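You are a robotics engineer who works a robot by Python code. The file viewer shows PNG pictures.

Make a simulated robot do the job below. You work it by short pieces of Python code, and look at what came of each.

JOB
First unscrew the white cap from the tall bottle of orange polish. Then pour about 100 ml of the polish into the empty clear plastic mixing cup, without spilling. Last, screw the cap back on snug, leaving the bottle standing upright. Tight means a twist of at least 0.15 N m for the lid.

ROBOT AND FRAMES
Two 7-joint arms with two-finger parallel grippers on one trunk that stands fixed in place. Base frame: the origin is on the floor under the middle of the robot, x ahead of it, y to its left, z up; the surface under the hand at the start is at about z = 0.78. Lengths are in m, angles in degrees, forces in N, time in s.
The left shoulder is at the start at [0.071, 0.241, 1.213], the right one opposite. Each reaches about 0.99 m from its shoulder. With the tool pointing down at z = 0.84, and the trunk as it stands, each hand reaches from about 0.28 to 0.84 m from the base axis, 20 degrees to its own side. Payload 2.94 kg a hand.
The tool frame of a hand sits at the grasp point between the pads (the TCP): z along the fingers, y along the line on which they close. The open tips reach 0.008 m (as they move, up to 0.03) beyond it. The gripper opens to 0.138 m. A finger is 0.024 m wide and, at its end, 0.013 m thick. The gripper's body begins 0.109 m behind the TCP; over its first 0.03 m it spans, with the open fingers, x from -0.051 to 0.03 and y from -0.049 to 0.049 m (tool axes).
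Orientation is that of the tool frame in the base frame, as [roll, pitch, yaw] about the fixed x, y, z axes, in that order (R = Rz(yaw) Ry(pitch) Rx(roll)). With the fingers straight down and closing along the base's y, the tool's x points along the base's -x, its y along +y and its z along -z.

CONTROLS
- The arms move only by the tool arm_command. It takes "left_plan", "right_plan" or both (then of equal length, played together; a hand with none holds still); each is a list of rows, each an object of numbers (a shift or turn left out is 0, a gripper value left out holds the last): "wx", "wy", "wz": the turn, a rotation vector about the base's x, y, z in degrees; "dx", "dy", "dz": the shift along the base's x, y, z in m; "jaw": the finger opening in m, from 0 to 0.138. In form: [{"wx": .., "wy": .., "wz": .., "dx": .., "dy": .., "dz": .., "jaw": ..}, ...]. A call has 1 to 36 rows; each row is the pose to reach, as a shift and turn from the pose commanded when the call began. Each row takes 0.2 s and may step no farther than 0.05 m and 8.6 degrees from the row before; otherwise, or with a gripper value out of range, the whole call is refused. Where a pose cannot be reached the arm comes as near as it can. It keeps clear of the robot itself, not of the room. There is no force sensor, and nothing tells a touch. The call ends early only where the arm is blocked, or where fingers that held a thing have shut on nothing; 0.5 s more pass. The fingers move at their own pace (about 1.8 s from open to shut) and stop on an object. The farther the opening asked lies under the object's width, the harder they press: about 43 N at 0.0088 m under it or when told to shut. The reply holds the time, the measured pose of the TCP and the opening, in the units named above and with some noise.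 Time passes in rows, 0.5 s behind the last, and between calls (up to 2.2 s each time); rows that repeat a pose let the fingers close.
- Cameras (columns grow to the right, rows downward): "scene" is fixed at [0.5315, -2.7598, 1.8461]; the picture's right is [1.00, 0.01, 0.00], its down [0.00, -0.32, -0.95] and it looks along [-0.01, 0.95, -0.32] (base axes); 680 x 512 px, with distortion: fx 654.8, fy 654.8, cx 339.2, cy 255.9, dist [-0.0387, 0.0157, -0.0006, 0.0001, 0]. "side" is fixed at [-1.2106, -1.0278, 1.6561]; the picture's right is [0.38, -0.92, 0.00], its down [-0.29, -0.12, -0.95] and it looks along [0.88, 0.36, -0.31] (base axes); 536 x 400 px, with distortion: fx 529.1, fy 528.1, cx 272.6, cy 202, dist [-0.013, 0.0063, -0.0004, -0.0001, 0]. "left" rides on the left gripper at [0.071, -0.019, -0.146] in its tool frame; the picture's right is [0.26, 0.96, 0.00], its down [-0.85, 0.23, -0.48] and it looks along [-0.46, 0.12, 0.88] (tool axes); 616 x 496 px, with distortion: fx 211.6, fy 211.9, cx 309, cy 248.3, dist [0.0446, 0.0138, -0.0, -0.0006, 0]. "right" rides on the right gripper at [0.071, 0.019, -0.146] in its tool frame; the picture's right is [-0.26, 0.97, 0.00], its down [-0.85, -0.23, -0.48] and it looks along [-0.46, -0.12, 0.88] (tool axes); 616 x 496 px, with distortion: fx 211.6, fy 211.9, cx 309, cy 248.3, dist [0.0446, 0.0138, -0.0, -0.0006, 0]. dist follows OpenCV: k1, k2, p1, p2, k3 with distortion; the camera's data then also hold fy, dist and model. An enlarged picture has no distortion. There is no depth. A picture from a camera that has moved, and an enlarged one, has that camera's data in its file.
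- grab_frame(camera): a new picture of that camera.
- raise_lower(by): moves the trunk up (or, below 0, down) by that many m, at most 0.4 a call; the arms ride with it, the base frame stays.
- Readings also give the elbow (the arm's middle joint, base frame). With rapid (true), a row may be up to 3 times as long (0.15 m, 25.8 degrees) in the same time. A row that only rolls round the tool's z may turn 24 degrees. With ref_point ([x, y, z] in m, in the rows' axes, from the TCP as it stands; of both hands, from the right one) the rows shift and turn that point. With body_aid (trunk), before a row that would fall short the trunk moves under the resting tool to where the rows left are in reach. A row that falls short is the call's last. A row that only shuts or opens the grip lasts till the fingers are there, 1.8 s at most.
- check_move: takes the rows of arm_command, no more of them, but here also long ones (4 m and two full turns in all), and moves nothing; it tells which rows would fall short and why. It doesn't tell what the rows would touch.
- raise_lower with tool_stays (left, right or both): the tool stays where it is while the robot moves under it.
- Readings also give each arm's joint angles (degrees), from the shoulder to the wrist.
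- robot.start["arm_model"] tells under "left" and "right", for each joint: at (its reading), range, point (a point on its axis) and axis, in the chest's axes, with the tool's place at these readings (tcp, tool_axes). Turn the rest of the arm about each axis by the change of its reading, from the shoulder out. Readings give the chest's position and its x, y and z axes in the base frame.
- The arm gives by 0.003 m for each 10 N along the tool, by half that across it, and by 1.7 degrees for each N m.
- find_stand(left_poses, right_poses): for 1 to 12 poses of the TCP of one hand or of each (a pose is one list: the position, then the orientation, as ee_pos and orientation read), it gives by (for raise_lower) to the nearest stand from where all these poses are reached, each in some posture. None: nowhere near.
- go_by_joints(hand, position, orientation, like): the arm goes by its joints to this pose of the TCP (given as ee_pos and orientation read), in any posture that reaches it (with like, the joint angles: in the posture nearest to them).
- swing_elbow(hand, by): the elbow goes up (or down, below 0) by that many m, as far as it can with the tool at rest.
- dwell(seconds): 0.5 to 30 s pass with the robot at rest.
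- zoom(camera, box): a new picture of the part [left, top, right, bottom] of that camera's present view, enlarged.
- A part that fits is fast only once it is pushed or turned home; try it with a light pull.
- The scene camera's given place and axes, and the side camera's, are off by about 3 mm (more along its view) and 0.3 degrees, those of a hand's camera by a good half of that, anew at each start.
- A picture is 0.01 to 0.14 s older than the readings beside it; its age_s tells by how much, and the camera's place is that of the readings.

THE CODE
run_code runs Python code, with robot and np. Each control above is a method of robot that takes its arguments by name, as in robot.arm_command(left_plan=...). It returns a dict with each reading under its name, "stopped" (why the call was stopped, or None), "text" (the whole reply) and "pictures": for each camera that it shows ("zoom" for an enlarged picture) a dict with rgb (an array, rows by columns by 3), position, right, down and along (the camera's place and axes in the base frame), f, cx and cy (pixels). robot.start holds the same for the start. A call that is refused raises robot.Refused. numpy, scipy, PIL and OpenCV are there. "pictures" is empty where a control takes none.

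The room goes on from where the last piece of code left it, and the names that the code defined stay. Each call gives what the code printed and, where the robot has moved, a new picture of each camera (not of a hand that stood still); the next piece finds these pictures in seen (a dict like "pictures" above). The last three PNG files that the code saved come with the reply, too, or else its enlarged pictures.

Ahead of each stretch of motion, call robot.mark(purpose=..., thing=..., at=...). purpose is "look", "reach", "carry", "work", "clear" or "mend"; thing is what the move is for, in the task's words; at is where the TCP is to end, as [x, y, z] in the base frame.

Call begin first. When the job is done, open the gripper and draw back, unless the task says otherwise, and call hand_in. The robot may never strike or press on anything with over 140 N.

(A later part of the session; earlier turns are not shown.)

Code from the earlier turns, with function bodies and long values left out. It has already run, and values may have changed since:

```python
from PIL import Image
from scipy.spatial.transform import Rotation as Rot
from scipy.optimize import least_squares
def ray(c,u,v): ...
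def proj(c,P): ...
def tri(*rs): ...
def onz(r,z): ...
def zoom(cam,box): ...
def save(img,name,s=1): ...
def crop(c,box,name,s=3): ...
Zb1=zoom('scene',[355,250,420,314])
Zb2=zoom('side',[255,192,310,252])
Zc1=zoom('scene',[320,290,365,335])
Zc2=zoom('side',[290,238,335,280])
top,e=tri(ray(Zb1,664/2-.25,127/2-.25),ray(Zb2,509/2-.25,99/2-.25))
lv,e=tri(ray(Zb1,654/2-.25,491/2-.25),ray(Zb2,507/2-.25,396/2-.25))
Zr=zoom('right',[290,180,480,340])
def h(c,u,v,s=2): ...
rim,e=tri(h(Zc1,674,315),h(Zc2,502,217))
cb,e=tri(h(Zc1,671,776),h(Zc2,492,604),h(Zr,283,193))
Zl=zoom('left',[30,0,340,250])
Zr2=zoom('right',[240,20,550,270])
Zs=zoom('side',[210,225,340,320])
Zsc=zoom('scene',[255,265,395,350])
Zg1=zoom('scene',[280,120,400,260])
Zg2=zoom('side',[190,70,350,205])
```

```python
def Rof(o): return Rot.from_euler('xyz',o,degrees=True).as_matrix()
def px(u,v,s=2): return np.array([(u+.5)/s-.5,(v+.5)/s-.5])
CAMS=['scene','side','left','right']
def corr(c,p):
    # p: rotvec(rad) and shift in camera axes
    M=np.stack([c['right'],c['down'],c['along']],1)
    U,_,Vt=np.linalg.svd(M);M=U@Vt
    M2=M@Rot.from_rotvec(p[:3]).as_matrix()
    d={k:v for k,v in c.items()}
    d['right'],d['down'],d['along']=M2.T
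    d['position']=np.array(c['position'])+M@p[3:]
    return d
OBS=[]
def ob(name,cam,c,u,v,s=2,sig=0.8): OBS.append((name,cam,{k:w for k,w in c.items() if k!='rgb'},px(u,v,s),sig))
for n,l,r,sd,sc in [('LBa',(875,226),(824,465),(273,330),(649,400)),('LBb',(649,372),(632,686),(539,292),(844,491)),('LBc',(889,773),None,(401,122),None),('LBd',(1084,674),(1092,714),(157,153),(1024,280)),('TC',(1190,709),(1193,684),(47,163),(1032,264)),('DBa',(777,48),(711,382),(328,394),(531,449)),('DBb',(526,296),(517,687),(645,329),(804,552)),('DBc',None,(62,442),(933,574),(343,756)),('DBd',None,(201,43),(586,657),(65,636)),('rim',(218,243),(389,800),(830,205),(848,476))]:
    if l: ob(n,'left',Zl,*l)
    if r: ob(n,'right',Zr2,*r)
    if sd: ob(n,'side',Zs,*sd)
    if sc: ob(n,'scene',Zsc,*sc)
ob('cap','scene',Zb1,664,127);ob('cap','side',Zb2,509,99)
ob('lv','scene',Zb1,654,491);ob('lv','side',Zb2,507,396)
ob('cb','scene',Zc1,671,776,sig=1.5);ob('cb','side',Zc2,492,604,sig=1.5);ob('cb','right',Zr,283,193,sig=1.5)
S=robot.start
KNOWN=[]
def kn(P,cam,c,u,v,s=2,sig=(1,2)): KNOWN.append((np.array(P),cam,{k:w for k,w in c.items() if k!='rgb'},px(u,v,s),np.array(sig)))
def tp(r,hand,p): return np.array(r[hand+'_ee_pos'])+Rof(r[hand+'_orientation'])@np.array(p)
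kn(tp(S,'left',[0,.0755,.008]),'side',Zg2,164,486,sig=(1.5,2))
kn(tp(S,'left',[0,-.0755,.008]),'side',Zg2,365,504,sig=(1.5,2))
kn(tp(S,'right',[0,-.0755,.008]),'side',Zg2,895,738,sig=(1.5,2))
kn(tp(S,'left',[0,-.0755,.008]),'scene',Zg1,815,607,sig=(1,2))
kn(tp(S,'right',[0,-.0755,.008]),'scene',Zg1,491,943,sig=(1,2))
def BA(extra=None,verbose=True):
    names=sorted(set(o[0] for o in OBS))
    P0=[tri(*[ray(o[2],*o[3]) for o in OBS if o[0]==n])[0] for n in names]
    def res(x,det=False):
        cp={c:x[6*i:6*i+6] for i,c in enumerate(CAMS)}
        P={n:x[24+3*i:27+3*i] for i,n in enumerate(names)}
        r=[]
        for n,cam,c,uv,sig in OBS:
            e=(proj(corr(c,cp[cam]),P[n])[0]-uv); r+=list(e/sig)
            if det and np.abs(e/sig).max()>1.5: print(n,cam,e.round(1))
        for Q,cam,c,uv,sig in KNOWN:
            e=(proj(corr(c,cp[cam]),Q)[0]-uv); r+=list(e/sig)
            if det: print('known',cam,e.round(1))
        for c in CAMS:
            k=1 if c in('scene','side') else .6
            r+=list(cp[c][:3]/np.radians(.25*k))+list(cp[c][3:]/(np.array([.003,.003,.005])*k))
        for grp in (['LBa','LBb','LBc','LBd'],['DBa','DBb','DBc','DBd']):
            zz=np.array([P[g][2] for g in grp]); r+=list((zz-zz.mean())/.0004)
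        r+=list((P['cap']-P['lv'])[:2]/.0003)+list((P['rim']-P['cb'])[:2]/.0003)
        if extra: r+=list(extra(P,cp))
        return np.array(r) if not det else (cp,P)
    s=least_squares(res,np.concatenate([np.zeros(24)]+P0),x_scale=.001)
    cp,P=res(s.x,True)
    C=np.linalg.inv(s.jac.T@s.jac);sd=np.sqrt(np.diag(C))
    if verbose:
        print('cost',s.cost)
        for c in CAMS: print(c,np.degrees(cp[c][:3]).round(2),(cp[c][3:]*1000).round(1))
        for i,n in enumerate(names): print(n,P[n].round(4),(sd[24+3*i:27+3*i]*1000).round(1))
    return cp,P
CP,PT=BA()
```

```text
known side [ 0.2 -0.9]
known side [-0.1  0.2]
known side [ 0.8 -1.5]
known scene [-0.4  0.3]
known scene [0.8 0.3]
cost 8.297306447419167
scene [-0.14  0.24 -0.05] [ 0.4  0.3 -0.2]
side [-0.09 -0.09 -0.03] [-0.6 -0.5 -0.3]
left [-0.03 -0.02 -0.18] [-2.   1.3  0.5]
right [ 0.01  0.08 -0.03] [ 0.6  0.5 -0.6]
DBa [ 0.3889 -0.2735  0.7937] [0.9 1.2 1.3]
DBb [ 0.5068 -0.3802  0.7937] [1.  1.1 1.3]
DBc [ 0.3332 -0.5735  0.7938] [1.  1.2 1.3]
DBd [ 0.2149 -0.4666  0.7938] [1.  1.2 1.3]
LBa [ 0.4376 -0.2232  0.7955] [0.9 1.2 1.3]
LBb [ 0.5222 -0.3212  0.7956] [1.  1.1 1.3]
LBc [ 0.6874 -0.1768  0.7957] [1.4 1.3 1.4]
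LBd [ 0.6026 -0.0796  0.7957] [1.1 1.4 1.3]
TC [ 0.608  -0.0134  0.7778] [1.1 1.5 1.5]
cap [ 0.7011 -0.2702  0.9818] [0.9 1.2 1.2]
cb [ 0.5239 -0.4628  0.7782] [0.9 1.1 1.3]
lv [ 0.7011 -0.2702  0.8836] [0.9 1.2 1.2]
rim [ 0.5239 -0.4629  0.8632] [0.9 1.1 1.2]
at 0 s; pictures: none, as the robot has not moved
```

```python
def C(c,cam): return corr(c,CP[cam])
sc=C(S['pictures']['scene'],'scene');sd=C(S['pictures']['side'],'side')
for n,a,b in [('bowl rim',(433.5,312),(330.5,228)),('pump head',(411.5,317),(402.5,219)),('pump spout',(389.5,311),(381,225)),('sponge',(352,356),(394,274)),('water bottle cap',(268,327),(445,261)),('spray top',(492,307),(455,185))]:
    print(n,tri(ray(sc,*a),ray(sd,*b)))
AM=S['arm_model']
def FK(hand,q,r=None,full=False):
    r=r or LAST
    m=AM[hand];R=np.eye(3);t=np.zeros(3);pts=[]
    for i in range(7):
        a=np.array(m['axis'][i]);a/=np.linalg.norm(a);p=np.array(m['point'][i])
        pts.append(R@p+t)
        Ri=Rot.from_rotvec(a*np.radians(q[i]-m['at'][i])).as_matrix()
        t=R@(p-Ri@p)+t;R=R@Ri
    Rc=np.array(r['chest axes']).T;pc=np.array(r['chest position'])
    P=Rc@(R@np.array(m['tcp'])+t)+pc;RR=Rc@R@np.array(m['tool_axes']).T
    if full: return P,RR,np.array([Rc@p+pc for p in pts])
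    return P,RR
LAST=S
for hnd in('left','right'): print(FK(hnd,S[hnd+'_joint angles'],full=True))
def IK(hand,P,R,q0,w=1e-4):
    lo,hi=np.array(AM[hand]['range']).T
    q0=np.clip(np.array(q0,float),lo+.1,hi-.1)
    def f(q):
        p,r=FK(hand,q)
        return np.concatenate([(p-P)*10,Rot.from_matrix(r@R.T).as_rotvec()*2,(q-q0)*w])
    s=least_squares(f,q0,bounds=(lo,hi))
    return s.x,np.linalg.norm(s.fun[:6])
def side_R(az,down=0,up=True):
    a=np.radians(az);d=np.radians(down)
    z=np.array([np.cos(a)*np.cos(d),np.sin(a)*np.cos(d),-np.sin(d)])
    x=np.array([0,0,1.])-z*z[2];x/=np.linalg.norm(x)
    if not up:x=-x
    return np.stack([x,np.cross(z,x),z],1)
B=np.array([.7011,-.2702,.777])
rng=np.random.default_rng(0)
for up in (True,False):
    R=side_R(-43,0,up)
    for q0 in ([60,0,-30,60,90,35,80],[60,0,-30,60,-90,-35,80],[60,0,-30,60,90,35,-80],[60,0,-30,60,-90,-35,-80],[60,10,-60,60,0,-35,0]):
        q,e=IK('left',B+[0,0,.095],R,q0)
        print(up,q.round(0),round(e,4),FK('left',q,full=True)[2][3].round(3))
```

```text
bowl rim (array([ 0.87718116, -0.43622157,  0.81847862]), [0.0003548658526340461, 0.00035486585263381994])
pump head (array([ 0.75735517, -0.75761511,  0.94434466]), [0.0019440904984410557, 0.0019440904984409943])
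pump spout (array([ 0.68831512, -0.68853921,  0.93454283]), [0.001182105610949291, 0.001182105610949249])
sponge (array([ 0.55938594, -0.77049865,  0.80257531]), [0.0004206241769339414, 0.0004206241769337003])
water bottle cap (array([ 0.30122715, -0.95316646,  0.99584727]), [0.0012817499771623853, 0.001281749977162422])
spray top (array([ 0.98187003, -0.92266465,  1.04603744]), [0.004986978349009548, 0.004986978349009469])
(array([ 0.58773044, -0.07388976,  1.18769155]), array([[-9.99971679e-01,  3.92072733e-04,  4.56707722e-04],
       [ 4.93620199e-04,  1.00000041e+00,  1.14861291e-04],
       [-4.56833860e-04,  1.34802589e-04, -9.99972244e-01]]), array([[ 0.04854708,  0.17459996,  1.18943321],
       [ 0.07170869,  0.24048413,  1.21363519],
       [ 0.18213697,  0.24174452,  1.23423114],
       [ 0.43778515,  0.21564576,  1.29466545],
       [ 0.48605212,  0.1239877 ,  1.34461708],
       [ 0.58761297, -0.07395057,  1.44468108],
       [ 0.5877172 , -0.07389484,  1.38970605]]))
(array([ 0.42439759, -0.48807156,  1.1249558 ]), array([[-9.99939402e-01, -1.52086697e-03, -4.71891382e-04],
       [-1.43632709e-03,  9.99999029e-01,  6.95450620e-04],
       [ 4.70588425e-04,  7.30854280e-04, -9.99940481e-01]]), array([[ 0.04855492, -0.17530008,  1.18939294],
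       [ 0.06109572, -0.24810215,  1.19198654],
       [ 0.05937747, -0.35293658,  1.23215804],
       [ 0.08535482, -0.59452401,  1.33552229],
       [ 0.19212218, -0.55946977,  1.36026155],
       [ 0.42441629, -0.4882303 ,  1.38194532],
       [ 0.42438377, -0.48815346,  1.32687844]]))
True [ 53.   6. -56.  72. 138.  21.  84.] 0.0001 [0.347 0.212 0.948]
True [  43.   -2.  -35.   58. -158.   -1.   -1.] 0.0001 [0.298 0.18  0.908]
True [  32.  -19.  -29.   60.  -10.   -1. -171.] 0.0001 [0.217 0.095 0.886]
True [ 52.   3. -60.  52. -98. -18. -37.] 0.0001 [0.338 0.197 0.941]
True [  74.    8. -105.   54.  -58.  -42.  -27.] 0.0 [0.408 0.187 1.047]
False [ 32. -19. -29.  62.  -3.  -3.   2.] 0.0001 [0.216 0.094 0.886]
False [ 52.   4. -61.  52. -97. -19. 143.] 0.0001 [0.339 0.197 0.943]
False [ 55.   7. -61.  73. 137.  24. -89.] 0.0001 [0.358 0.214 0.961]
False [  44.   -1.  -37.   60. -164.   -0. -172.] 0.0375 [0.304 0.186 0.912]
False [ 32. -19. -29.  63.  -0.  -3.  -1.] 0.0 [0.215 0.094 0.886]
at 0 s; pictures: none, as the robot has not moved
```

```python
from scipy.spatial.transform import Slerp
CMD={hn:[np.array(S[hn+'_ee_pos']),Rof([180,0,180])] for hn in('left','right')}
def rows(hand,poses,jaws=None):
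    P0,R0=CMD[hand];out=[];prev=np.zeros(3)
    for i,(P,R) in enumerate(poses):
        w=np.degrees(Rot.from_matrix(R@R0.T).as_rotvec());n=np.linalg.norm(w)
        if n>1e-6:
            alt=w-w/n*360
            if np.linalg.norm(alt-prev)<np.linalg.norm(w-prev): w=alt
        prev=w;d=P-P0
        r=dict(wx=float(w[0]),wy=float(w[1]),wz=float(w[2]),dx=float(d[0]),dy=float(d[1]),dz=float(d[2]))
        if jaws is not None and jaws[i] is not None: r['jaw']=float(jaws[i])
        out.append(r)
    return out
def ease(n):
    t=np.arange(1,n+1)/n
    return t*t*(3-2*t)
def trap(n,a=.2):
    t=np.arange(1,n+1)/n;v=1/(1-a)
    return np.where(t<a,v*t*t/(2*a),np.where(t>1-a,1-v*(1-t)**2/(2*a),v*(t-a/2)))
def Rz(a): return Rot.from_euler('z',a,degrees=True).as_matrix()
def sim(hand,poses,q=None,step=3):
    q=np.array(LAST[hand+'_joint angles'] if q is None else q,float)
    for i,(P,R) in enumerate(poses):
        q,e=IK(hand,P,R,q,w=3e-4)
        if i%step==0 or i==len(poses)-1:
            pts=FK(hand,q,full=True)[2]
            print(i,P.round(3),q.round(0),round(e,3),'elb',pts[3].round(2),'wr',pts[5].round(2))
    return q
AZ=-35
RL=side_R(AZ);G=np.array([B[0],B[1],.872]);pre=G-RL[:,2]*.10
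P0,R0=CMD['left']
w=Rot.from_matrix(RL@R0.T).as_rotvec();print(np.degrees(w),np.degrees(np.linalg.norm(w)))
n=28
for ww in (w,w-w/np.linalg.norm(w)*2*np.pi):
    n=28 if ww is w else 34
    pl=[(P0+(pre-P0)*s,Rot.from_rotvec(ww*s).as_matrix()@R0) for s in trap(n)]
    sim('left',pl)
    print(robot.check_move(left_plan=rows('left',pl))['text'])
P0,R0=CMD['right'];tgt=np.array([B[0],B[1],1.07])
pr=[(P0+(tgt-P0)*s,Rz(-125*s)@R0) for s in trap(28)]
sim('right',pr)
r=robot.check_move(right_plan=rows('right',pr));print(r)
```

```text
[-107.28348816   33.82635388  107.28348816] 155.44682653335255
0 [ 0.588 -0.074  1.185] [ 104.   22.  -50.   77.   96. -115.   80.] 0.0 elb [0.44 0.22 1.29] wr [ 0.59 -0.07  1.44]
3 [ 0.59  -0.082  1.167] [ 100.   24.  -48.   80.   96. -110.   87.] 0.0 elb [0.44 0.24 1.27] wr [ 0.6  -0.05  1.42]
6 [ 0.593 -0.1    1.128] [ 90.  27. -44.  88.  94. -98. 101.] 0.0 elb [0.45 0.27 1.21] wr [ 0.61 -0.01  1.37]
9 [ 0.598 -0.118  1.085] [ 78.  29. -41.  98.  87. -84. 114.] 0.0 elb [0.43 0.31 1.14] wr [0.6  0.03 1.29]
12 [ 0.602 -0.137  1.043] [ 64.  28. -40. 106.  75. -70. 128.] 0.0 elb [0.4  0.33 1.06] wr [0.57 0.06 1.21]
15 [ 0.606 -0.156  1.001] [ 50.  22. -40. 110.  56. -58. 142.] 0.0 elb [0.35 0.32 0.96] wr [0.54 0.06 1.12]
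18 [ 0.61  -0.174  0.959] [ 34.  10. -39. 109.  34. -47. 152.] 0.0 elb [0.27 0.27 0.88] wr [0.49 0.04 1.03]
21 [ 0.615 -0.193  0.917] [ 19.  -6. -36. 101.  15. -33. 155.] 0.0 elb [0.16 0.18 0.84] wr [0.45 0.   0.95]
24 [ 0.618 -0.208  0.883] [  9. -22. -31.  91.   6. -18. 154.] 0.0 elb [0.1  0.09 0.85] wr [ 0.42 -0.05  0.89]
27 [ 0.619 -0.213  0.872] [  8. -23. -32.  85. -10. -10. 172.] 0.013 elb [0.09 0.08 0.85] wr [ 0.41 -0.06  0.87]
every row is in reach
0 [ 0.588 -0.074  1.186] [ 104.   22.  -50.   77.   96. -115.   80.] 0.0 elb [0.44 0.22 1.3 ] wr [ 0.59 -0.08  1.44]
3 [ 0.589 -0.079  1.173] [ 107.   20.  -56.   76.   95. -115.   74.] 0.0 elb [0.43 0.2  1.31] wr [ 0.58 -0.11  1.43]
6 [ 0.592 -0.092  1.145] [ 111.   15.  -66.   75.   92. -115.   62.] 0.0 elb [0.42 0.16 1.31] wr [ 0.55 -0.17  1.39]
9 [ 0.595 -0.107  1.11 ] [ 113.    9.  -77.   76.   84. -115.   50.] 0.0 elb [0.41 0.12 1.31] wr [ 0.51 -0.23  1.32]
12 [ 0.599 -0.123  1.076] [ 114.    4.  -88.   80.   75. -113.   39.] 0.0 elb [0.4  0.09 1.29] wr [ 0.46 -0.26  1.24]
15 [ 0.602 -0.138  1.041] [ 114.   -1. -100.   84.   66. -110.   31.] 0.0 elb [0.4  0.06 1.28] wr [ 0.41 -0.27  1.15]
18 [ 0.606 -0.153  1.006] [ 115.   -5. -113.   89.   56. -106.   24.] 0.0 elb [0.39 0.04 1.27] wr [ 0.38 -0.25  1.07]
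21 [ 0.609 -0.169  0.971] [ 116.   -9. -126.   92.   45. -100.   19.] 0.0 elb [0.38 0.02 1.26] wr [ 0.36 -0.21  0.99]
24 [ 0.613 -0.184  0.937] [ 116.  -13. -140.   93.   33.  -94.   15.] 0.0 elb [0.36 0.01 1.24] wr [ 0.36 -0.16  0.93]
27 [ 0.616 -0.199  0.903] [ 109.  -10. -147.   91.   11.  -91.    2.] 0.0 elb [0.39 0.04 1.21] wr [ 0.38 -0.11  0.89]
30 [ 0.618 -0.209  0.88 ] [ 103.   -4. -147.   86.   -7.  -84.  -10.] 0.0 elb [0.41 0.08 1.19] wr [ 0.4  -0.08  0.88]
33 [ 0.619 -0.213  0.872] [ 102.   -3. -147.   85.  -12.  -81.  -13.] 0.0 elb [0.42 0.09 1.19] wr [ 0.41 -0.07  0.87]
every row is in reach
0 [ 0.426 -0.488  1.125] [ 34. 111. -11. 119. 117. -96.  34.] 0.0 elb [ 0.09 -0.6   1.33] wr [ 0.43 -0.49  1.38]
3 [ 0.443 -0.475  1.121] [  41.  102.  -12.  118.  112. -103.   46.] 0.0 elb [ 0.12 -0.61  1.29] wr [ 0.44 -0.47  1.38]
6 [ 0.477 -0.448  1.115] [  51.   91.  -19.  116.  107. -110.   67.] 0.0 elb [ 0.18 -0.6   1.25] wr [ 0.48 -0.45  1.37]
9 [ 0.514 -0.418  1.107] [  59.   83.  -25.  113.  103. -112.   87.] 0.0 elb [ 0.23 -0.58  1.23] wr [ 0.51 -0.42  1.36]
12 [ 0.551 -0.389  1.1  ] [  64.   76.  -30.  109.   99. -114.  106.] 0.0 elb [ 0.27 -0.56  1.21] wr [ 0.55 -0.39  1.36]
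15 [ 0.588 -0.36   1.093] [  69.   69.  -35.  103.   95. -114.  123.] 0.0 elb [ 0.31 -0.53  1.2 ] wr [ 0.59 -0.36  1.35]
18 [ 0.625 -0.331  1.085] [  73.   62.  -39.   97.   91. -114.  139.] 0.0 elb [ 0.34 -0.5   1.2 ] wr [ 0.62 -0.33  1.34]
21 [ 0.662 -0.301  1.078] [  77.   56.  -42.   89.   86. -114.  154.] 0.0 elb [ 0.37 -0.47  1.2 ] wr [ 0.66 -0.3   1.33]
24 [ 0.691 -0.278  1.072] [  79.   51.  -44.   81.   83. -113.  165.] 0.0 elb [ 0.4  -0.43  1.2 ] wr [ 0.69 -0.28  1.33]
27 [ 0.701 -0.27   1.07 ] [  80.   49.  -45.   79.   82. -112.  169.] 0.0 elb [ 0.4  -0.42  1.2 ] wr [ 0.7  -0.27  1.33]
{'stopped': None, 'text': 'every row is in reach', 'every row is in reach': '', 'pictures': {}}
at 0 s; pictures: scene, side
```

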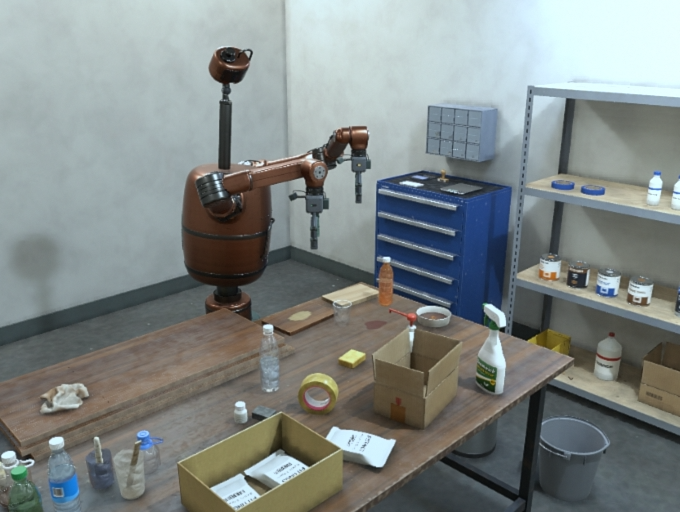

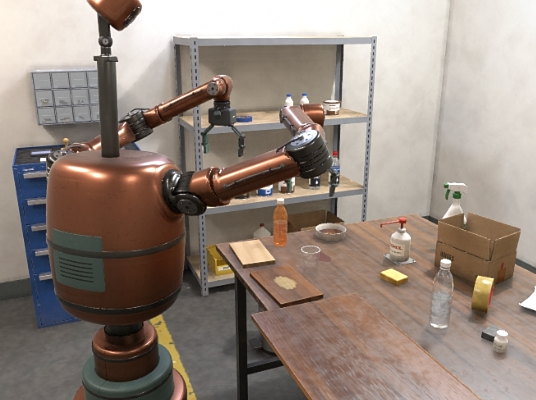

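```python
def axes(hand,q,r=None):
    r=r or LAST
    m=AM[hand];R=np.eye(3);out=[]
    for i in range(7):
        a=np.array(m['axis'][i]);a/=np.linalg.norm(a);out.append(R@a)
        R=R@Rot.from_rotvec(a*np.radians(q[i]-m['at'][i])).as_matrix()
    return np.array(out)@np.array(r['chest axes'])
for dn in (0,10):
  RL=side_R(AZ,dn);pre=G-RL[:,2]*.10
  for q0 in ([74,15,-110,86,-45,-60,-25],[50,15,-70,86,-60,-40,-25],[50,10,-60,90,138,45,110],[74,15,-110,86,135,60,155],[20,-10,-40,86,30,-20,155]):
    for nm,P in (('pre',pre),('G',G)):
        q0,e=IK('left',P,RL,q0)
        pts=FK('left',q0,full=True)[2]
        print(dn,nm,q0.round(0),round(e,4),'elb',pts[3].round(2),'wr',pts[5].round(2),'j6ax',axes('left',q0)[5].round(2))
```

```text
0 pre [  76.   14. -114.   81.  -39.  -67.  -43.] 0.0 elb [0.42 0.23 1.07] wr [ 0.41 -0.07  0.87] j6ax [ 0.42  0.6  -0.69]
0 G [  78.    4. -114.   56.  -38.  -53.  -34.] 0.0 elb [0.41 0.16 1.06] wr [ 0.49 -0.12  0.87] j6ax [ 0.48  0.68 -0.56]
0 pre [ 53.  15. -85.  78. -57. -48. -63.] 0.0 elb [0.35 0.27 0.95] wr [ 0.41 -0.07  0.87] j6ax [ 0.26  0.37 -0.89]
0 G [ 62.   4. -85.  53. -61. -40. -49.] 0.0 elb [0.37 0.18 0.98] wr [ 0.49 -0.12  0.87] j6ax [ 0.38  0.54 -0.75]
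0 pre [ 53.  17. -73.  96. 140.  50.  90.] 0.0 elb [0.35 0.28 0.96] wr [ 0.41 -0.07  0.87] j6ax [0. 0. 1.]
0 G [ 60.   6. -69.  72. 138.  40.  96.] 0.0 elb [0.37 0.2  0.98] wr [ 0.49 -0.12  0.87] j6ax [-0.06 -0.09  0.99]
0 pre [  86.   11. -109.   93.  155.   74.  125.] 0.0 elb [0.43 0.18 1.12] wr [ 0.41 -0.07  0.87] j6ax [-0.33 -0.48  0.81]
0 G [  86.    2. -106.   69.  155.   58.  129.] 0.0 elb [0.42 0.13 1.11] wr [ 0.49 -0.12  0.87] j6ax [-0.36 -0.52  0.78]
0 pre [  8. -23. -32.  85. -10. -10. 172.] 0.0133 elb [0.09 0.08 0.85] wr [ 0.41 -0.06  0.87] j6ax [-0.57 -0.81  0.14]
0 G [ 30. -23. -24.  63.  -0.  -3. 172.] 0.1814 elb [0.2  0.07 0.89] wr [ 0.5  -0.1   0.87] j6ax [-0.64 -0.76  0.14]
10 pre [  84.   17. -115.   90.  -24.  -63.  -48.] 0.0 elb [0.44 0.23 1.12] wr [ 0.41 -0.07  0.93] j6ax [ 0.28  0.62 -0.74]
10 G [  84.    7. -114.   65.  -24.  -48.  -42.] 0.0 elb [0.42 0.17 1.1 ] wr [ 0.49 -0.12  0.92] j6ax [ 0.33  0.68 -0.66]
10 pre [ 64.  19. -92.  89. -33. -54. -72.] 0.0 elb [0.39 0.27 1.01] wr [ 0.41 -0.07  0.93] j6ax [ 0.04  0.35 -0.94]
10 G [ 68.   7. -91.  63. -35. -40. -63.] 0.0 elb [0.39 0.2  1.01] wr [ 0.49 -0.13  0.92] j6ax [ 0.13  0.46 -0.88]
10 pre [ 63.  19. -74.  99. 163.  55.  83.] 0.0 elb [0.39 0.28 1.01] wr [ 0.41 -0.07  0.93] j6ax [0.21 0.   0.98]
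10 G [ 68.   8. -72.  74. 162.  42.  86.] 0.0 elb [0.4  0.2  1.03] wr [ 0.49 -0.13  0.92] j6ax [ 0.18 -0.05  0.98]
10 pre [ 74.  19. -85.  99. 164.  60.  96.] 0.0003 elb [0.42 0.26 1.07] wr [ 0.41 -0.07  0.93] j6ax [ 0.08 -0.19  0.98]
10 G [ 76.   9. -83.  73. 163.  45.  99.] 0.0 elb [0.42 0.19 1.07] wr [ 0.49 -0.13  0.92] j6ax [ 0.05 -0.22  0.97]
10 pre [ 11. -23. -32.  92.  -9. -29. 172.] 0.0911 elb [0.1  0.08 0.86] wr [ 0.42 -0.06  0.93] j6ax [-0.58 -0.8   0.13]
10 G [ 30. -23. -24.  69.  -0. -19. 172.] 0.2339 elb [0.2  0.07 0.89] wr [ 0.51 -0.1   0.91] j6ax [-0.64 -0.76  0.13]
at 0 s; pictures: none, as the robot has not moved
```

```python
RL=side_R(AZ,0)
qs=np.array(S['left_joint angles'])
for back,zz in ((.10,.872),(.14,.90)):
    pre=G-RL[:,2]*back;pre[2]=zz
    qe,e=IK('left',pre,RL,[53,17,-73,96,140,50,90]);print(qe.round(0),e)
    for s in np.linspace(0,1,11):
        q=qs+(qe-qs)*s;P,R,pts=FK('left',q,full=True)
        f=[P+R@np.array([0,y,z]) for y in(-.085,.085) for z in (.01,-.06)]
        print(round(s,1),P.round(3),R[:,2].round(2),'wr',pts[5].round(2),'dB',round(min(np.linalg.norm((x-B)[:2]) for x in f),3),'minz',round(min(x[2] for x in f),3))
```

```text
[ 53.  17. -73.  96. 140.  50.  90.] 3.935182396555123e-07
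0.0 [ 0.588 -0.074  1.188] [ 0.  0. -1.] wr [ 0.59 -0.07  1.44] dB 0.159 minz 1.178
0.1 [ 0.576 -0.141  1.131] [-0.1  -0.25 -0.96] wr [ 0.6  -0.08  1.38] dB 0.133 minz 1.101
0.2 [ 0.558 -0.203  1.092] [-0.2  -0.48 -0.86] wr [ 0.61 -0.08  1.31] dB 0.125 minz 1.044
0.3 [ 0.542 -0.256  1.07 ] [-0.26 -0.68 -0.68] wr [ 0.61 -0.08  1.25] dB 0.124 minz 1.009
0.4 [ 0.534 -0.297  1.059] [-0.26 -0.84 -0.47] wr [ 0.6  -0.08  1.18] dB 0.12 minz 0.992
0.5 [ 0.537 -0.323  1.053] [-0.18 -0.95 -0.25] wr [ 0.58 -0.08  1.12] dB 0.106 minz 0.987
0.6 [ 0.552 -0.333  1.044] [-0.03 -1.   -0.06] wr [ 0.56 -0.08  1.06] dB 0.084 minz 0.987
0.7 [ 0.576 -0.327  1.024] [ 0.18 -0.98  0.08] wr [ 0.53 -0.07  1.  ] dB 0.068 minz 0.975
0.8 [ 0.601 -0.303  0.989] [ 0.41 -0.9   0.14] wr [ 0.5  -0.07  0.95] dB 0.026 minz 0.953
0.9 [ 0.618 -0.265  0.937] [ 0.64 -0.76  0.11] wr [ 0.45 -0.07  0.91] dB 0.055 minz 0.918
1.0 [ 0.619 -0.213  0.872] [ 0.82 -0.57 -0.  ] wr [ 0.41 -0.07  0.87] dB 0.124 minz 0.872
[ 53.  21. -73. 107. 144.  55.  85.] 6.399856129121328e-06
0.0 [ 0.588 -0.074  1.188] [ 0.  0. -1.] wr [ 0.59 -0.07  1.44] dB 0.159 minz 1.178
0.1 [ 0.573 -0.141  1.133] [-0.1  -0.25 -0.96] wr [ 0.6  -0.08  1.38] dB 0.137 minz 1.101
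0.2 [ 0.55  -0.203  1.097] [-0.2  -0.49 -0.85] wr [ 0.6  -0.08  1.31] dB 0.136 minz 1.047
0.3 [ 0.528 -0.255  1.078] [-0.27 -0.69 -0.67] wr [ 0.6  -0.08  1.25] dB 0.142 minz 1.015
0.4 [ 0.514 -0.293  1.073] [-0.28 -0.85 -0.44] wr [ 0.59 -0.07  1.19] dB 0.141 minz 1.003
0.5 [ 0.512 -0.317  1.073] [-0.21 -0.96 -0.21] wr [ 0.57 -0.07  1.13] dB 0.13 minz 1.004
0.6 [ 0.525 -0.323  1.069] [-0.06 -1.   -0.  ] wr [ 0.54 -0.07  1.07] dB 0.113 minz 1.009
0.7 [ 0.546 -0.313  1.053] [ 0.16 -0.98  0.14] wr [ 0.51 -0.06  1.02] dB 0.091 minz 0.999
0.8 [ 0.571 -0.286  1.019] [ 0.4  -0.9   0.18] wr [ 0.47 -0.06  0.97] dB 0.057 minz 0.979
0.9 [ 0.587 -0.244  0.967] [ 0.64 -0.76  0.13] wr [ 0.42 -0.05  0.93] dB 0.086 minz 0.946
1.0 [ 0.586 -0.19   0.9  ] [ 0.82 -0.57  0.  ] wr [ 0.38 -0.04  0.9 ] dB 0.155 minz 0.9
at 0 s; pictures: none, as the robot has not moved
```

```python
for back,zz,lat in ((.17,.92,0),(.18,.93,.0),(.17,.92,.02)):
    pre=G-RL[:,2]*back-RL[:,1]*lat;pre[2]=zz
    qe,e=IK('left',pre,RL,[50,17,-65,105,138,50,80]);print(pre,qe.round(0),e)
    for s in np.linspace(.5,1,6):
        q=qs+(qe-qs)*s;P,R,pts=FK('left',q,full=True)
        f=[P+R@np.array([0,y,z]) for y in(-.085,.085) for z in (.01,-.06)]
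        print(round(s,1),P.round(3),R[:,2].round(2),'elb',pts[3].round(2),'wr',pts[5].round(2),'dB',round(min(np.linalg.norm((x-B)[:2]) for x in f),3),'minz',round(min(x[2] for x in f),3))
def eul(R): return Rot.from_matrix(R).as_euler('xyz',degrees=True)
print(eul(RL), np.abs(Rof(eul(RL))-RL).max())
CUP=PT['rim']
Rp=RL@Rz(88);Pp=CUP-RL[:,1]*.115-RL[:,2]*.01;Pp[2]=.895
seq=[(G-RL[:,2]*.01,RL),(G+[-.03,-.04,.03],RL@Rz(20)),(Pp+[.02,.02,.01],RL@Rz(55)),(Pp,Rp)]
sim('left',seq,qe,1)
print(robot.find_stand(left_poses=[list(map(float,list(p)+list(eul(r)))) for p,r in seq],right_poses=[[.701,-.27,.995,180,0,55],[.701,-.27,1.07,180,0,55]])['text'])
```

```text
[ 0.56184415 -0.17269201  0.92      ] [ 47.  23. -67. 114. 146.  54.  77.] 7.260452170129919e-06
0.5 [ 0.493 -0.307  1.086] [-0.24 -0.96 -0.15] elb [0.43 0.28 1.1 ] wr [ 0.55 -0.06  1.12] dB 0.15 minz 1.015
0.6 [ 0.504 -0.31   1.087] [-0.08 -0.99  0.07] elb [0.42 0.29 1.07] wr [ 0.52 -0.05  1.07] dB 0.136 minz 1.021
0.7 [ 0.525 -0.297  1.074] [ 0.15 -0.97  0.2 ] elb [0.4  0.3  1.03] wr [ 0.49 -0.05  1.02] dB 0.108 minz 1.014
0.8 [ 0.549 -0.268  1.042] [ 0.4  -0.88  0.24] elb [0.38 0.31 1.  ] wr [ 0.45 -0.04  0.98] dB 0.085 minz 0.997
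0.9 [ 0.565 -0.226  0.989] [ 0.64 -0.75  0.17] elb [0.36 0.32 0.97] wr [ 0.4  -0.03  0.95] dB 0.115 minz 0.966
1.0 [ 0.562 -0.173  0.92 ] [ 0.82 -0.57  0.  ] elb [0.33 0.33 0.94] wr [ 0.35 -0.03  0.92] dB 0.181 minz 0.92
[ 0.55365263 -0.16695624  0.93      ] [ 47.  24. -67. 117. 147.  56.  75.] 8.735059226794559e-06
0.5 [ 0.486 -0.305  1.093] [-0.25 -0.96 -0.14] elb [0.43 0.28 1.1 ] wr [ 0.55 -0.06  1.13] dB 0.158 minz 1.021
0.6 [ 0.496 -0.308  1.095] [-0.09 -0.99  0.08] elb [0.42 0.29 1.07] wr [ 0.52 -0.05  1.07] dB 0.144 minz 1.028
0.7 [ 0.518 -0.293  1.084] [ 0.14 -0.96  0.22] elb [0.4  0.3  1.03] wr [ 0.48 -0.05  1.03] dB 0.116 minz 1.023
0.8 [ 0.542 -0.263  1.052] [ 0.4  -0.88  0.25] elb [0.38 0.31 1.  ] wr [ 0.44 -0.04  0.99] dB 0.095 minz 1.007
0.9 [ 0.557 -0.22   0.999] [ 0.64 -0.75  0.18] elb [0.36 0.33 0.97] wr [ 0.39 -0.03  0.95] dB 0.124 minz 0.976
1.0 [ 0.554 -0.167  0.93 ] [ 0.82 -0.57  0.  ] elb [0.33 0.34 0.94] wr [ 0.34 -0.02  0.93] dB 0.19 minz 0.93
[ 0.57331568 -0.15630896  0.92      ] [ 47.  26. -67. 114. 147.  53.  78.] 7.5351787556342485e-06
0.5 [ 0.5   -0.297  1.087] [-0.23 -0.96 -0.16] elb [0.43 0.28 1.11] wr [ 0.56 -0.05  1.13] dB 0.143 minz 1.016
0.6 [ 0.512 -0.299  1.087] [-0.07 -1.    0.05] elb [0.42 0.3  1.07] wr [ 0.53 -0.04  1.07] dB 0.129 minz 1.023
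0.7 [ 0.535 -0.284  1.074] [ 0.15 -0.97  0.19] elb [0.4  0.31 1.04] wr [ 0.5  -0.04  1.03] dB 0.098 minz 1.015
0.8 [ 0.559 -0.254  1.042] [ 0.4  -0.89  0.23] elb [0.38 0.32 1.  ] wr [ 0.46 -0.03  0.98] dB 0.083 minz 0.998
0.9 [ 0.576 -0.211  0.989] [ 0.64 -0.75  0.16] elb [0.36 0.33 0.97] wr [ 0.41 -0.02  0.95] dB 0.122 minz 0.966
1.0 [ 0.573 -0.156  0.92 ] [ 0.82 -0.57  0.  ] elb [0.33 0.34 0.95] wr [ 0.36 -0.01  0.92] dB 0.173 minz 0.92
solution.py:74: UserWarning: Gimbal lock detected. Setting third angle to zero since it is not possible to uniquely determine all angles.
[145. -90.   0.] 1.8041124150158794e-16
0 [ 0.693 -0.264  0.872] [ 56.   6. -64.  75. 138.  37.  90.] 0.0 elb [0.36 0.21 0.96] wr [ 0.48 -0.12  0.87]
1 [ 0.671 -0.31   0.902] [ 63.   2. -70.  75. 144.  45.  72.] 0.0 elb [0.37 0.17 0.99] wr [ 0.46 -0.16  0.9 ]
2 [ 0.602 -0.343  0.905] [ 70.  -1. -82.  79. 149.  60.  43.] 0.0 elb [0.39 0.14 1.03] wr [ 0.39 -0.2   0.91]
3 [ 0.582 -0.363  0.895] [ 78.  -5. -91.  76. 154.  66.  19.] 0.0 elb [0.39 0.1  1.06] wr [ 0.37 -0.22  0.9 ]
by: -0.1
at 0 s; pictures: scene, side
```

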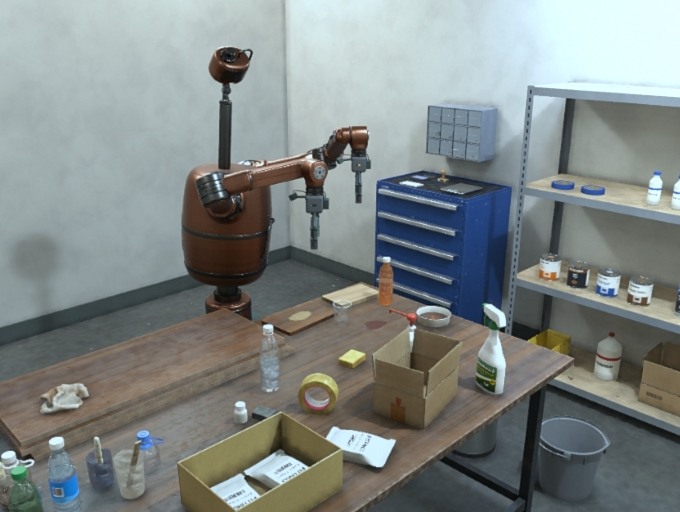

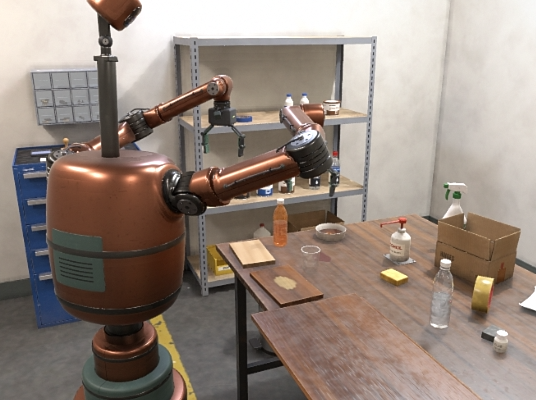

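```python
import warnings;warnings.filterwarnings('ignore')
def L(p,r): return list(map(float,list(p)+list(eul(r))))
for p,r in seq: print(p.round(3),robot.find_stand(left_poses=[L(p,r)])['text'])
for z in (.995,1.03,1.07): print(z,robot.find_stand(right_poses=[[.701,-.27,z,180,0,55]])['text'])
for az in (-35,-45,-55,-65):
    R=side_R(az);Rp=R@Rz(88);Pp=CUP-R[:,1]*.115-R[:,2]*.01;Pp[2]=.895
    q,e=IK('left',Pp,Rp,[70,0,-85,70,150,55,15])
    print(az,Pp.round(3),q.round(0),robot.find_stand(left_poses=[L(Pp,Rp)])['text'],robot.find_stand(left_poses=[L(G-R[:,2]*.01,R)])['text'])
    print(robot.check_move(left_plan=rows('left',[(G-R[:,2]*.1+[0,0,.05],R),(G,R),(Pp,Rp)]))['text'])
```

```text
[ 0.693 -0.264  0.872] by: -0.1
[ 0.671 -0.31   0.902] by: -0.1
[ 0.602 -0.343  0.905] by: -0.1
[ 0.582 -0.363  0.895] by: -0.1
0.995 by: -0.1
1.03 by: 0.0
1.07 by: 0.0
-35 [ 0.582 -0.363  0.895] [ 71.  -4. -84.  77. 149.  62.  12.] by: -0.1 by: -0.1
every row is in reach
-45 [ 0.598 -0.374  0.895] [ 73.  -1. -85.  75. 146.  49.  18.] by: -0.1 by: -0.1
every row is in reach
-55 [ 0.612 -0.389  0.895] [ 74.   0. -85.  70. 138.  34.  26.] by: -0.2 by: -0.1
every row is in reach
-65 [ 0.624 -0.405  0.895] [ 75.  -1. -86.  63. 117.  23.  48.] by: -0.2 by: -0.2
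every row is in reach
at 0 s; pictures: scene, side
```

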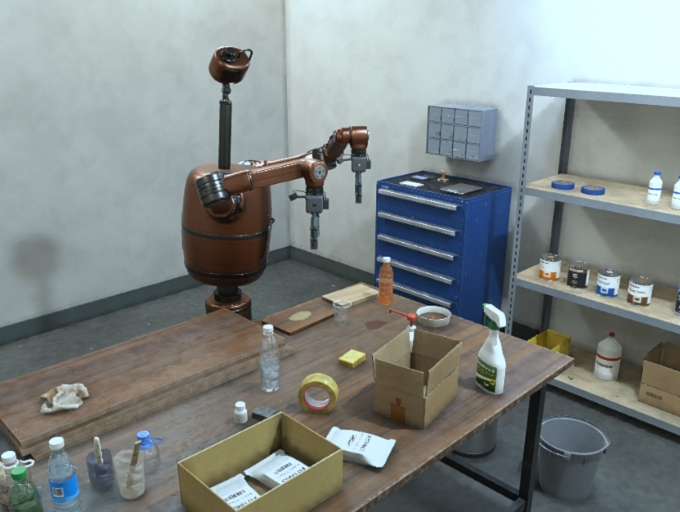

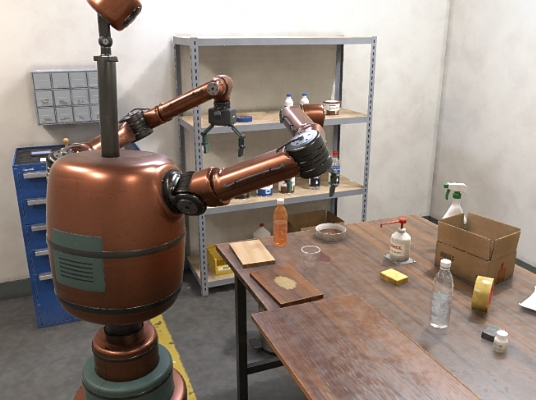

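```python
def show(r):
    global LAST
    LAST=r
    print('stopped',r['stopped'],'t',r['time_s'],'chest',r.get('chest position'))
    for hn in('left','right'):
        P=np.array(r[hn+'_ee_pos']);R=Rof(r[hn+'_orientation'])
        print(hn,P,r[hn+'_orientation'],'jaw',r[hn+'_gripper_width'],'q',r[hn+'_joint angles'],'elb',r[hn+'_elbow'])
        print('   err mm',((P-CMD[hn][0])*1000).round(1),'deg',np.degrees(Rot.from_matrix(R@CMD[hn][1].T).as_rotvec()).round(2))
def go(left=None,right=None,lj=None,rj=None,check=True,**kw):
    a={}
    if left: a['left_plan']=rows('left',left,lj)
    if right: a['right_plan']=rows('right',right,rj)
    if check:
        t=robot.check_move(**a)['text']
        if 'every row is in reach' not in t: print(t);raise RuntimeError('reach')
    r=robot.arm_command(**a,**kw)
    if left: CMD['left']=[np.array(left[-1][0]),left[-1][1]]
    if right: CMD['right']=[np.array(right[-1][0]),right[-1][1]]
    show(r)
    if r['stopped']: print(r['text'])
    return r
pre=G-RL[:,2]*.17;pre[2]=.92
robot.mark(purpose='reach',thing='tall bottle of orange polish',at=[float(x) for x in G-RL[:,2]*.01])
r=robot.go_by_joints(hand='left',position=[float(x) for x in pre],orientation=[145.,-90.,0.],like=[47,23,-67,114,146,54,77])
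CMD['left']=[pre.copy(),RL]
show(r);print(r['text'])
```

```text
stopped None t 4.6 chest [0.0288, -0.0007, 1.1912]
left [ 0.5619 -0.1735  0.9197] [-114.7, -89.9, -100.6] jaw 0.1378 q [44.3, 22.5, -64.9, 113.8, 146.5, 52.0, 73.7] elb [0.3152, 0.3333, 0.928]
   err mm [ 0.1 -0.8 -0.3] deg [ 0.1  -0.02 -0.3 ]
right [ 0.4251 -0.4886  1.1247] [-180.0, 0.0, -180.0] jaw 0.138 q [34.0, 111.7, -11.4, 118.8, 117.5, -95.2, 32.5] elb [0.0853, -0.5956, 1.3362]
   err mm [-0.2 -0.1 -0.2] deg [-0.  0.  0.]
time_s: 4.6
left_ee_pos: [0.5619, -0.1735, 0.9197]
left_orientation: [-114.7, -89.9, -100.6]
left_gripper_width: 0.1378
left_joint angles: [44.3, 22.5, -64.9, 113.8, 146.5, 52.0, 73.7]
left_elbow: [0.3152, 0.3333, 0.928]
right_ee_pos: [0.4251, -0.4886, 1.1247]
right_orientation: [-180.0, 0.0, -180.0]
right_gripper_width: 0.138
right_joint angles: [34.0, 111.7, -11.4, 118.8, 117.5, -95.2, 32.5]
right_elbow: [0.0853, -0.5956, 1.3362]
trunk travel left (down, up): [-0.361, 0.373]
chest position: [0.0288, -0.0007, 1.1912]
chest axes: [[0.9969, 0.0, -0.0781], [0.0, 1.0, 0.0004], [0.0781, -0.0004, 0.9969]]
at 5 s; pictures: scene, left, side
```

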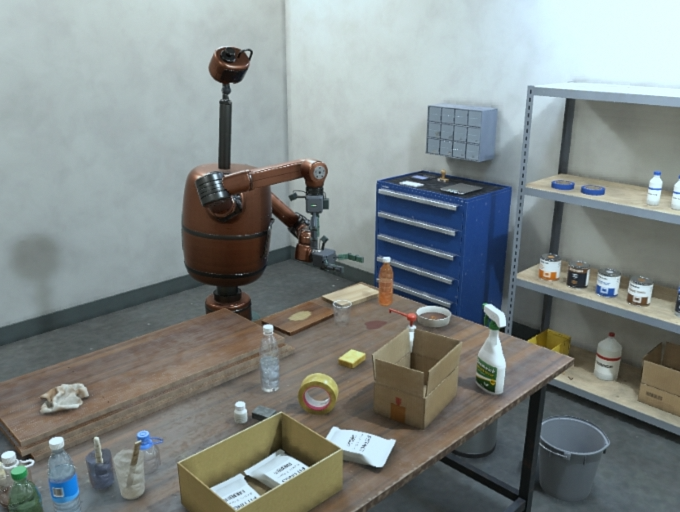

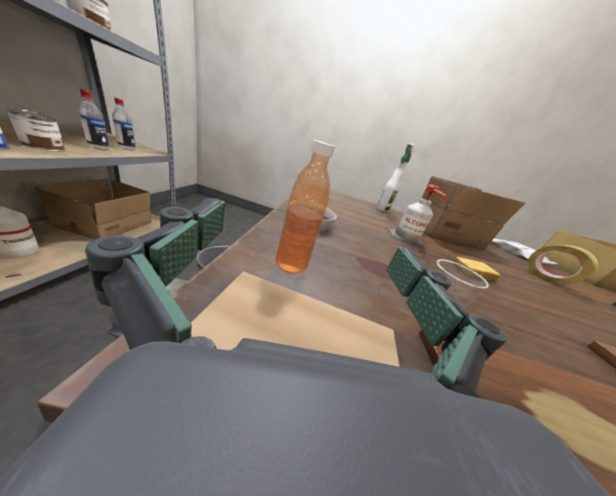

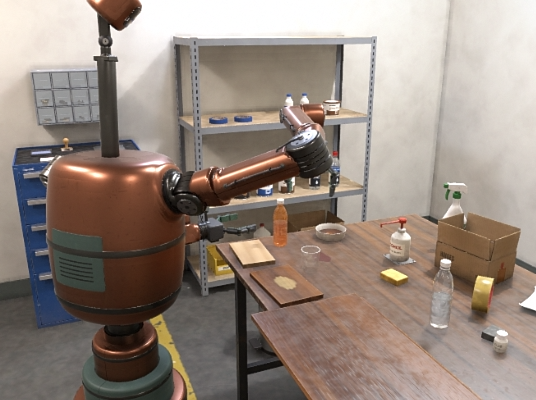

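```python
from PIL import ImageDraw
def circ(c,r,R=np.eye(3),n=72):
    a=np.linspace(0,2*np.pi,n+1)
    return np.array(c)+(np.stack([np.cos(a),np.sin(a),0*a],1)*r)@R.T
def overlay(c,cam,curves,name,s=2,col=(0,255,0)):
    im=Image.fromarray(np.ascontiguousarray(c['rgb']));im=im.resize((im.width*s,im.height*s),Image.BICUBIC)
    d=ImageDraw.Draw(im);cc=C(c,cam)
    for cv in curves:
        uv=(proj(cc,cv)+.5)*s-.5
        for u,v in uv: d.ellipse([u-.8,v-.8,u+.8,v+.8],fill=col)
    im.save(name)
Zl2=zoom('left',[230,120,430,290])
cur=[circ([B[0],B[1],.9818],.015,n=24),circ([B[0],B[1],.9688],.015,n=24),circ([B[0],B[1],.8836],.0285,n=36),circ([B[0],B[1],.777],.02,n=24),[PT['LBc']]]
overlay(Zl2,'left',cur,'a.png')
Zl3=zoom('left',[370,230,520,350])
overlay(Zl3,'left',[circ(CUP,.0345,n=36),[PT['LBb'],PT['DBb']]],'b.png')
```

```text
at 5 s; pictures: a.png, b.png
```

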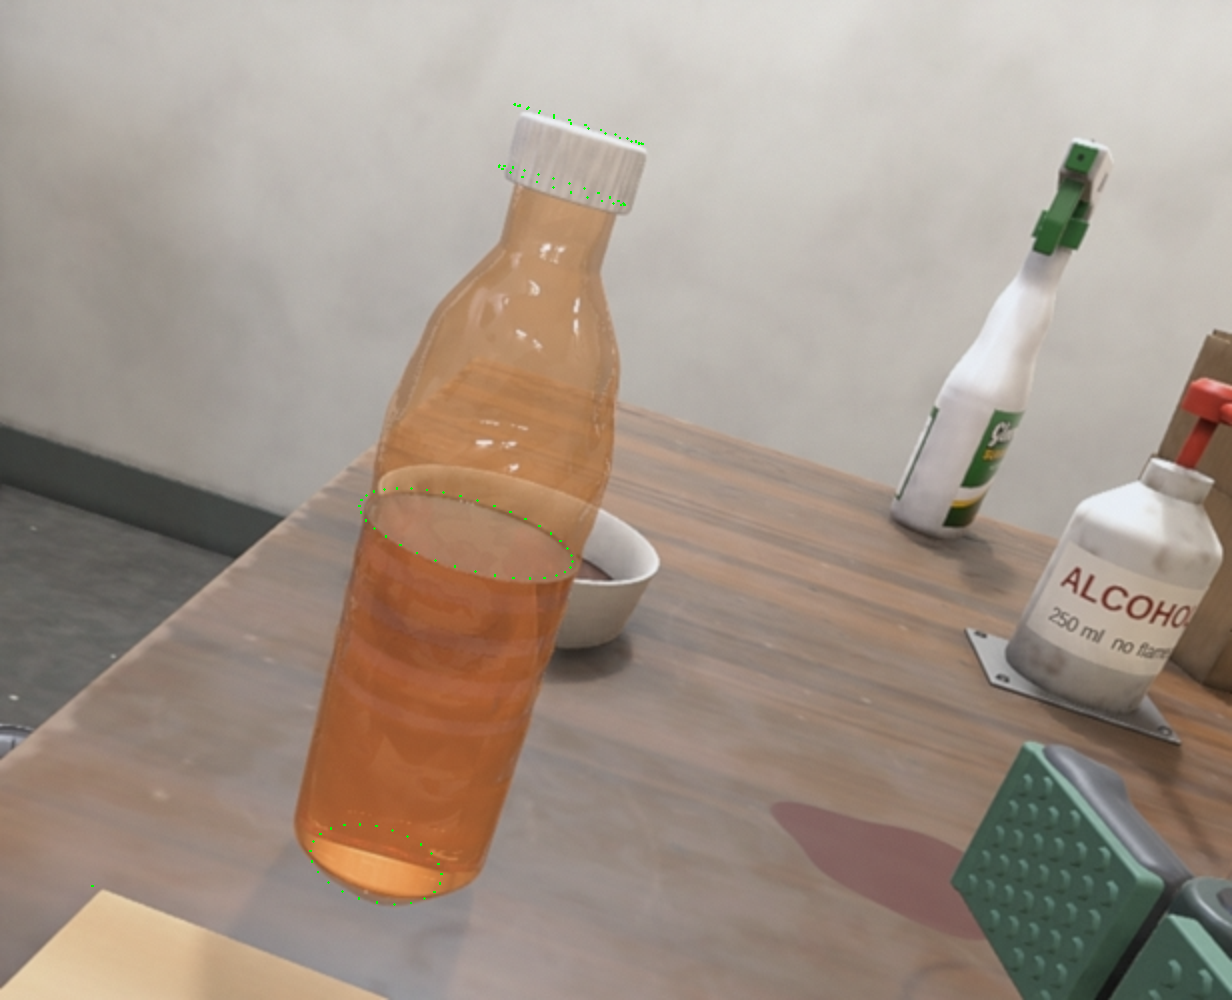

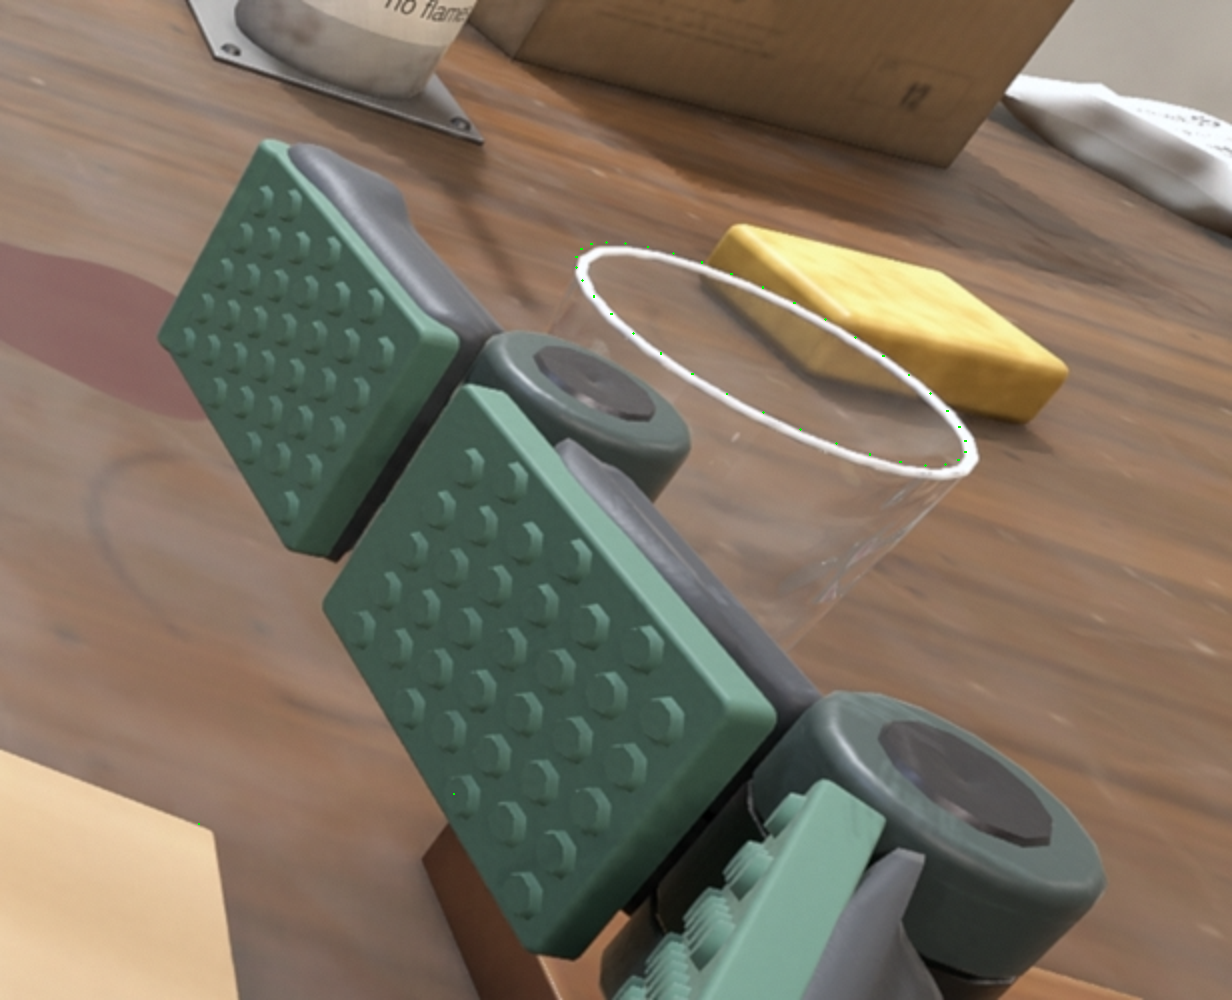

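```python
ob('cap','left',Zl2,585,128,sig=1.2);ob('lv','left',Zl2,471,537,sig=1.5);ob('LBc','left',Zl2,103,890,sig=1.5)
ob('LBb','left',Zl3,213,830,sig=2)
CP,PT=BA()
Fl=zoom('left',[170,170,440,330]);Fr=zoom('right',[170,170,440,330])
def pads(r,hand,w,zt):
    return [[tp(r,hand,[x,y*w/2,z]) for x in np.linspace(-.012,.012,5) for z in (zt,zt-.034)] for y in (-1,1)]
overlay(Fl,'left',pads(LAST,'left',.138,.008),'a.png',col=(255,0,0))
overlay(Fr,'right',pads(LAST,'right',.138,.008),'b.png',col=(255,0,0))
```

```text
known side [-0.1 -1.2]
known side [-0.3 -0. ]
known side [ 0.7 -1.6]
known scene [-0.2  0.2]
known scene [1.  0.4]
cost 9.416545079308836
scene [-0.14  0.23 -0.  ] [ 0.8  0.3 -0.3]
side [-0.1  -0.08 -0.05] [-0.7 -0.6  0.5]
left [ 0.01 -0.03 -0.16] [-2.8  0.6  0.8]
right [ 0.03  0.05 -0.03] [ 0.2  0.3 -0.7]
DBa [ 0.3885 -0.2742  0.794 ] [0.8 0.7 1. ]
DBb [ 0.5062 -0.3808  0.794 ] [0.8 0.7 1. ]
DBc [ 0.3327 -0.574   0.7941] [0.9 1.  1. ]
DBd [ 0.2145 -0.4671  0.7941] [0.9 0.9 1. ]
LBa [ 0.4371 -0.224   0.7958] [0.8 0.7 1. ]
LBb [ 0.5216 -0.322   0.7959] [0.7 0.7 0.9]
LBc [ 0.6864 -0.1779  0.796 ] [1.  0.6 1. ]
LBd [ 0.602  -0.0806  0.796 ] [0.9 0.7 1. ]
TC [ 0.6074 -0.0144  0.778 ] [0.9 0.8 1.2]
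cap [ 0.7007 -0.2707  0.9817] [0.7 0.6 0.7]
cb [ 0.5234 -0.4634  0.7784] [0.8 0.8 1. ]
lv [ 0.7007 -0.2706  0.8834] [0.7 0.6 0.8]
rim [ 0.5233 -0.4634  0.8634] [0.7 0.7 0.9]
at 5 s; pictures: a.png, b.png
```

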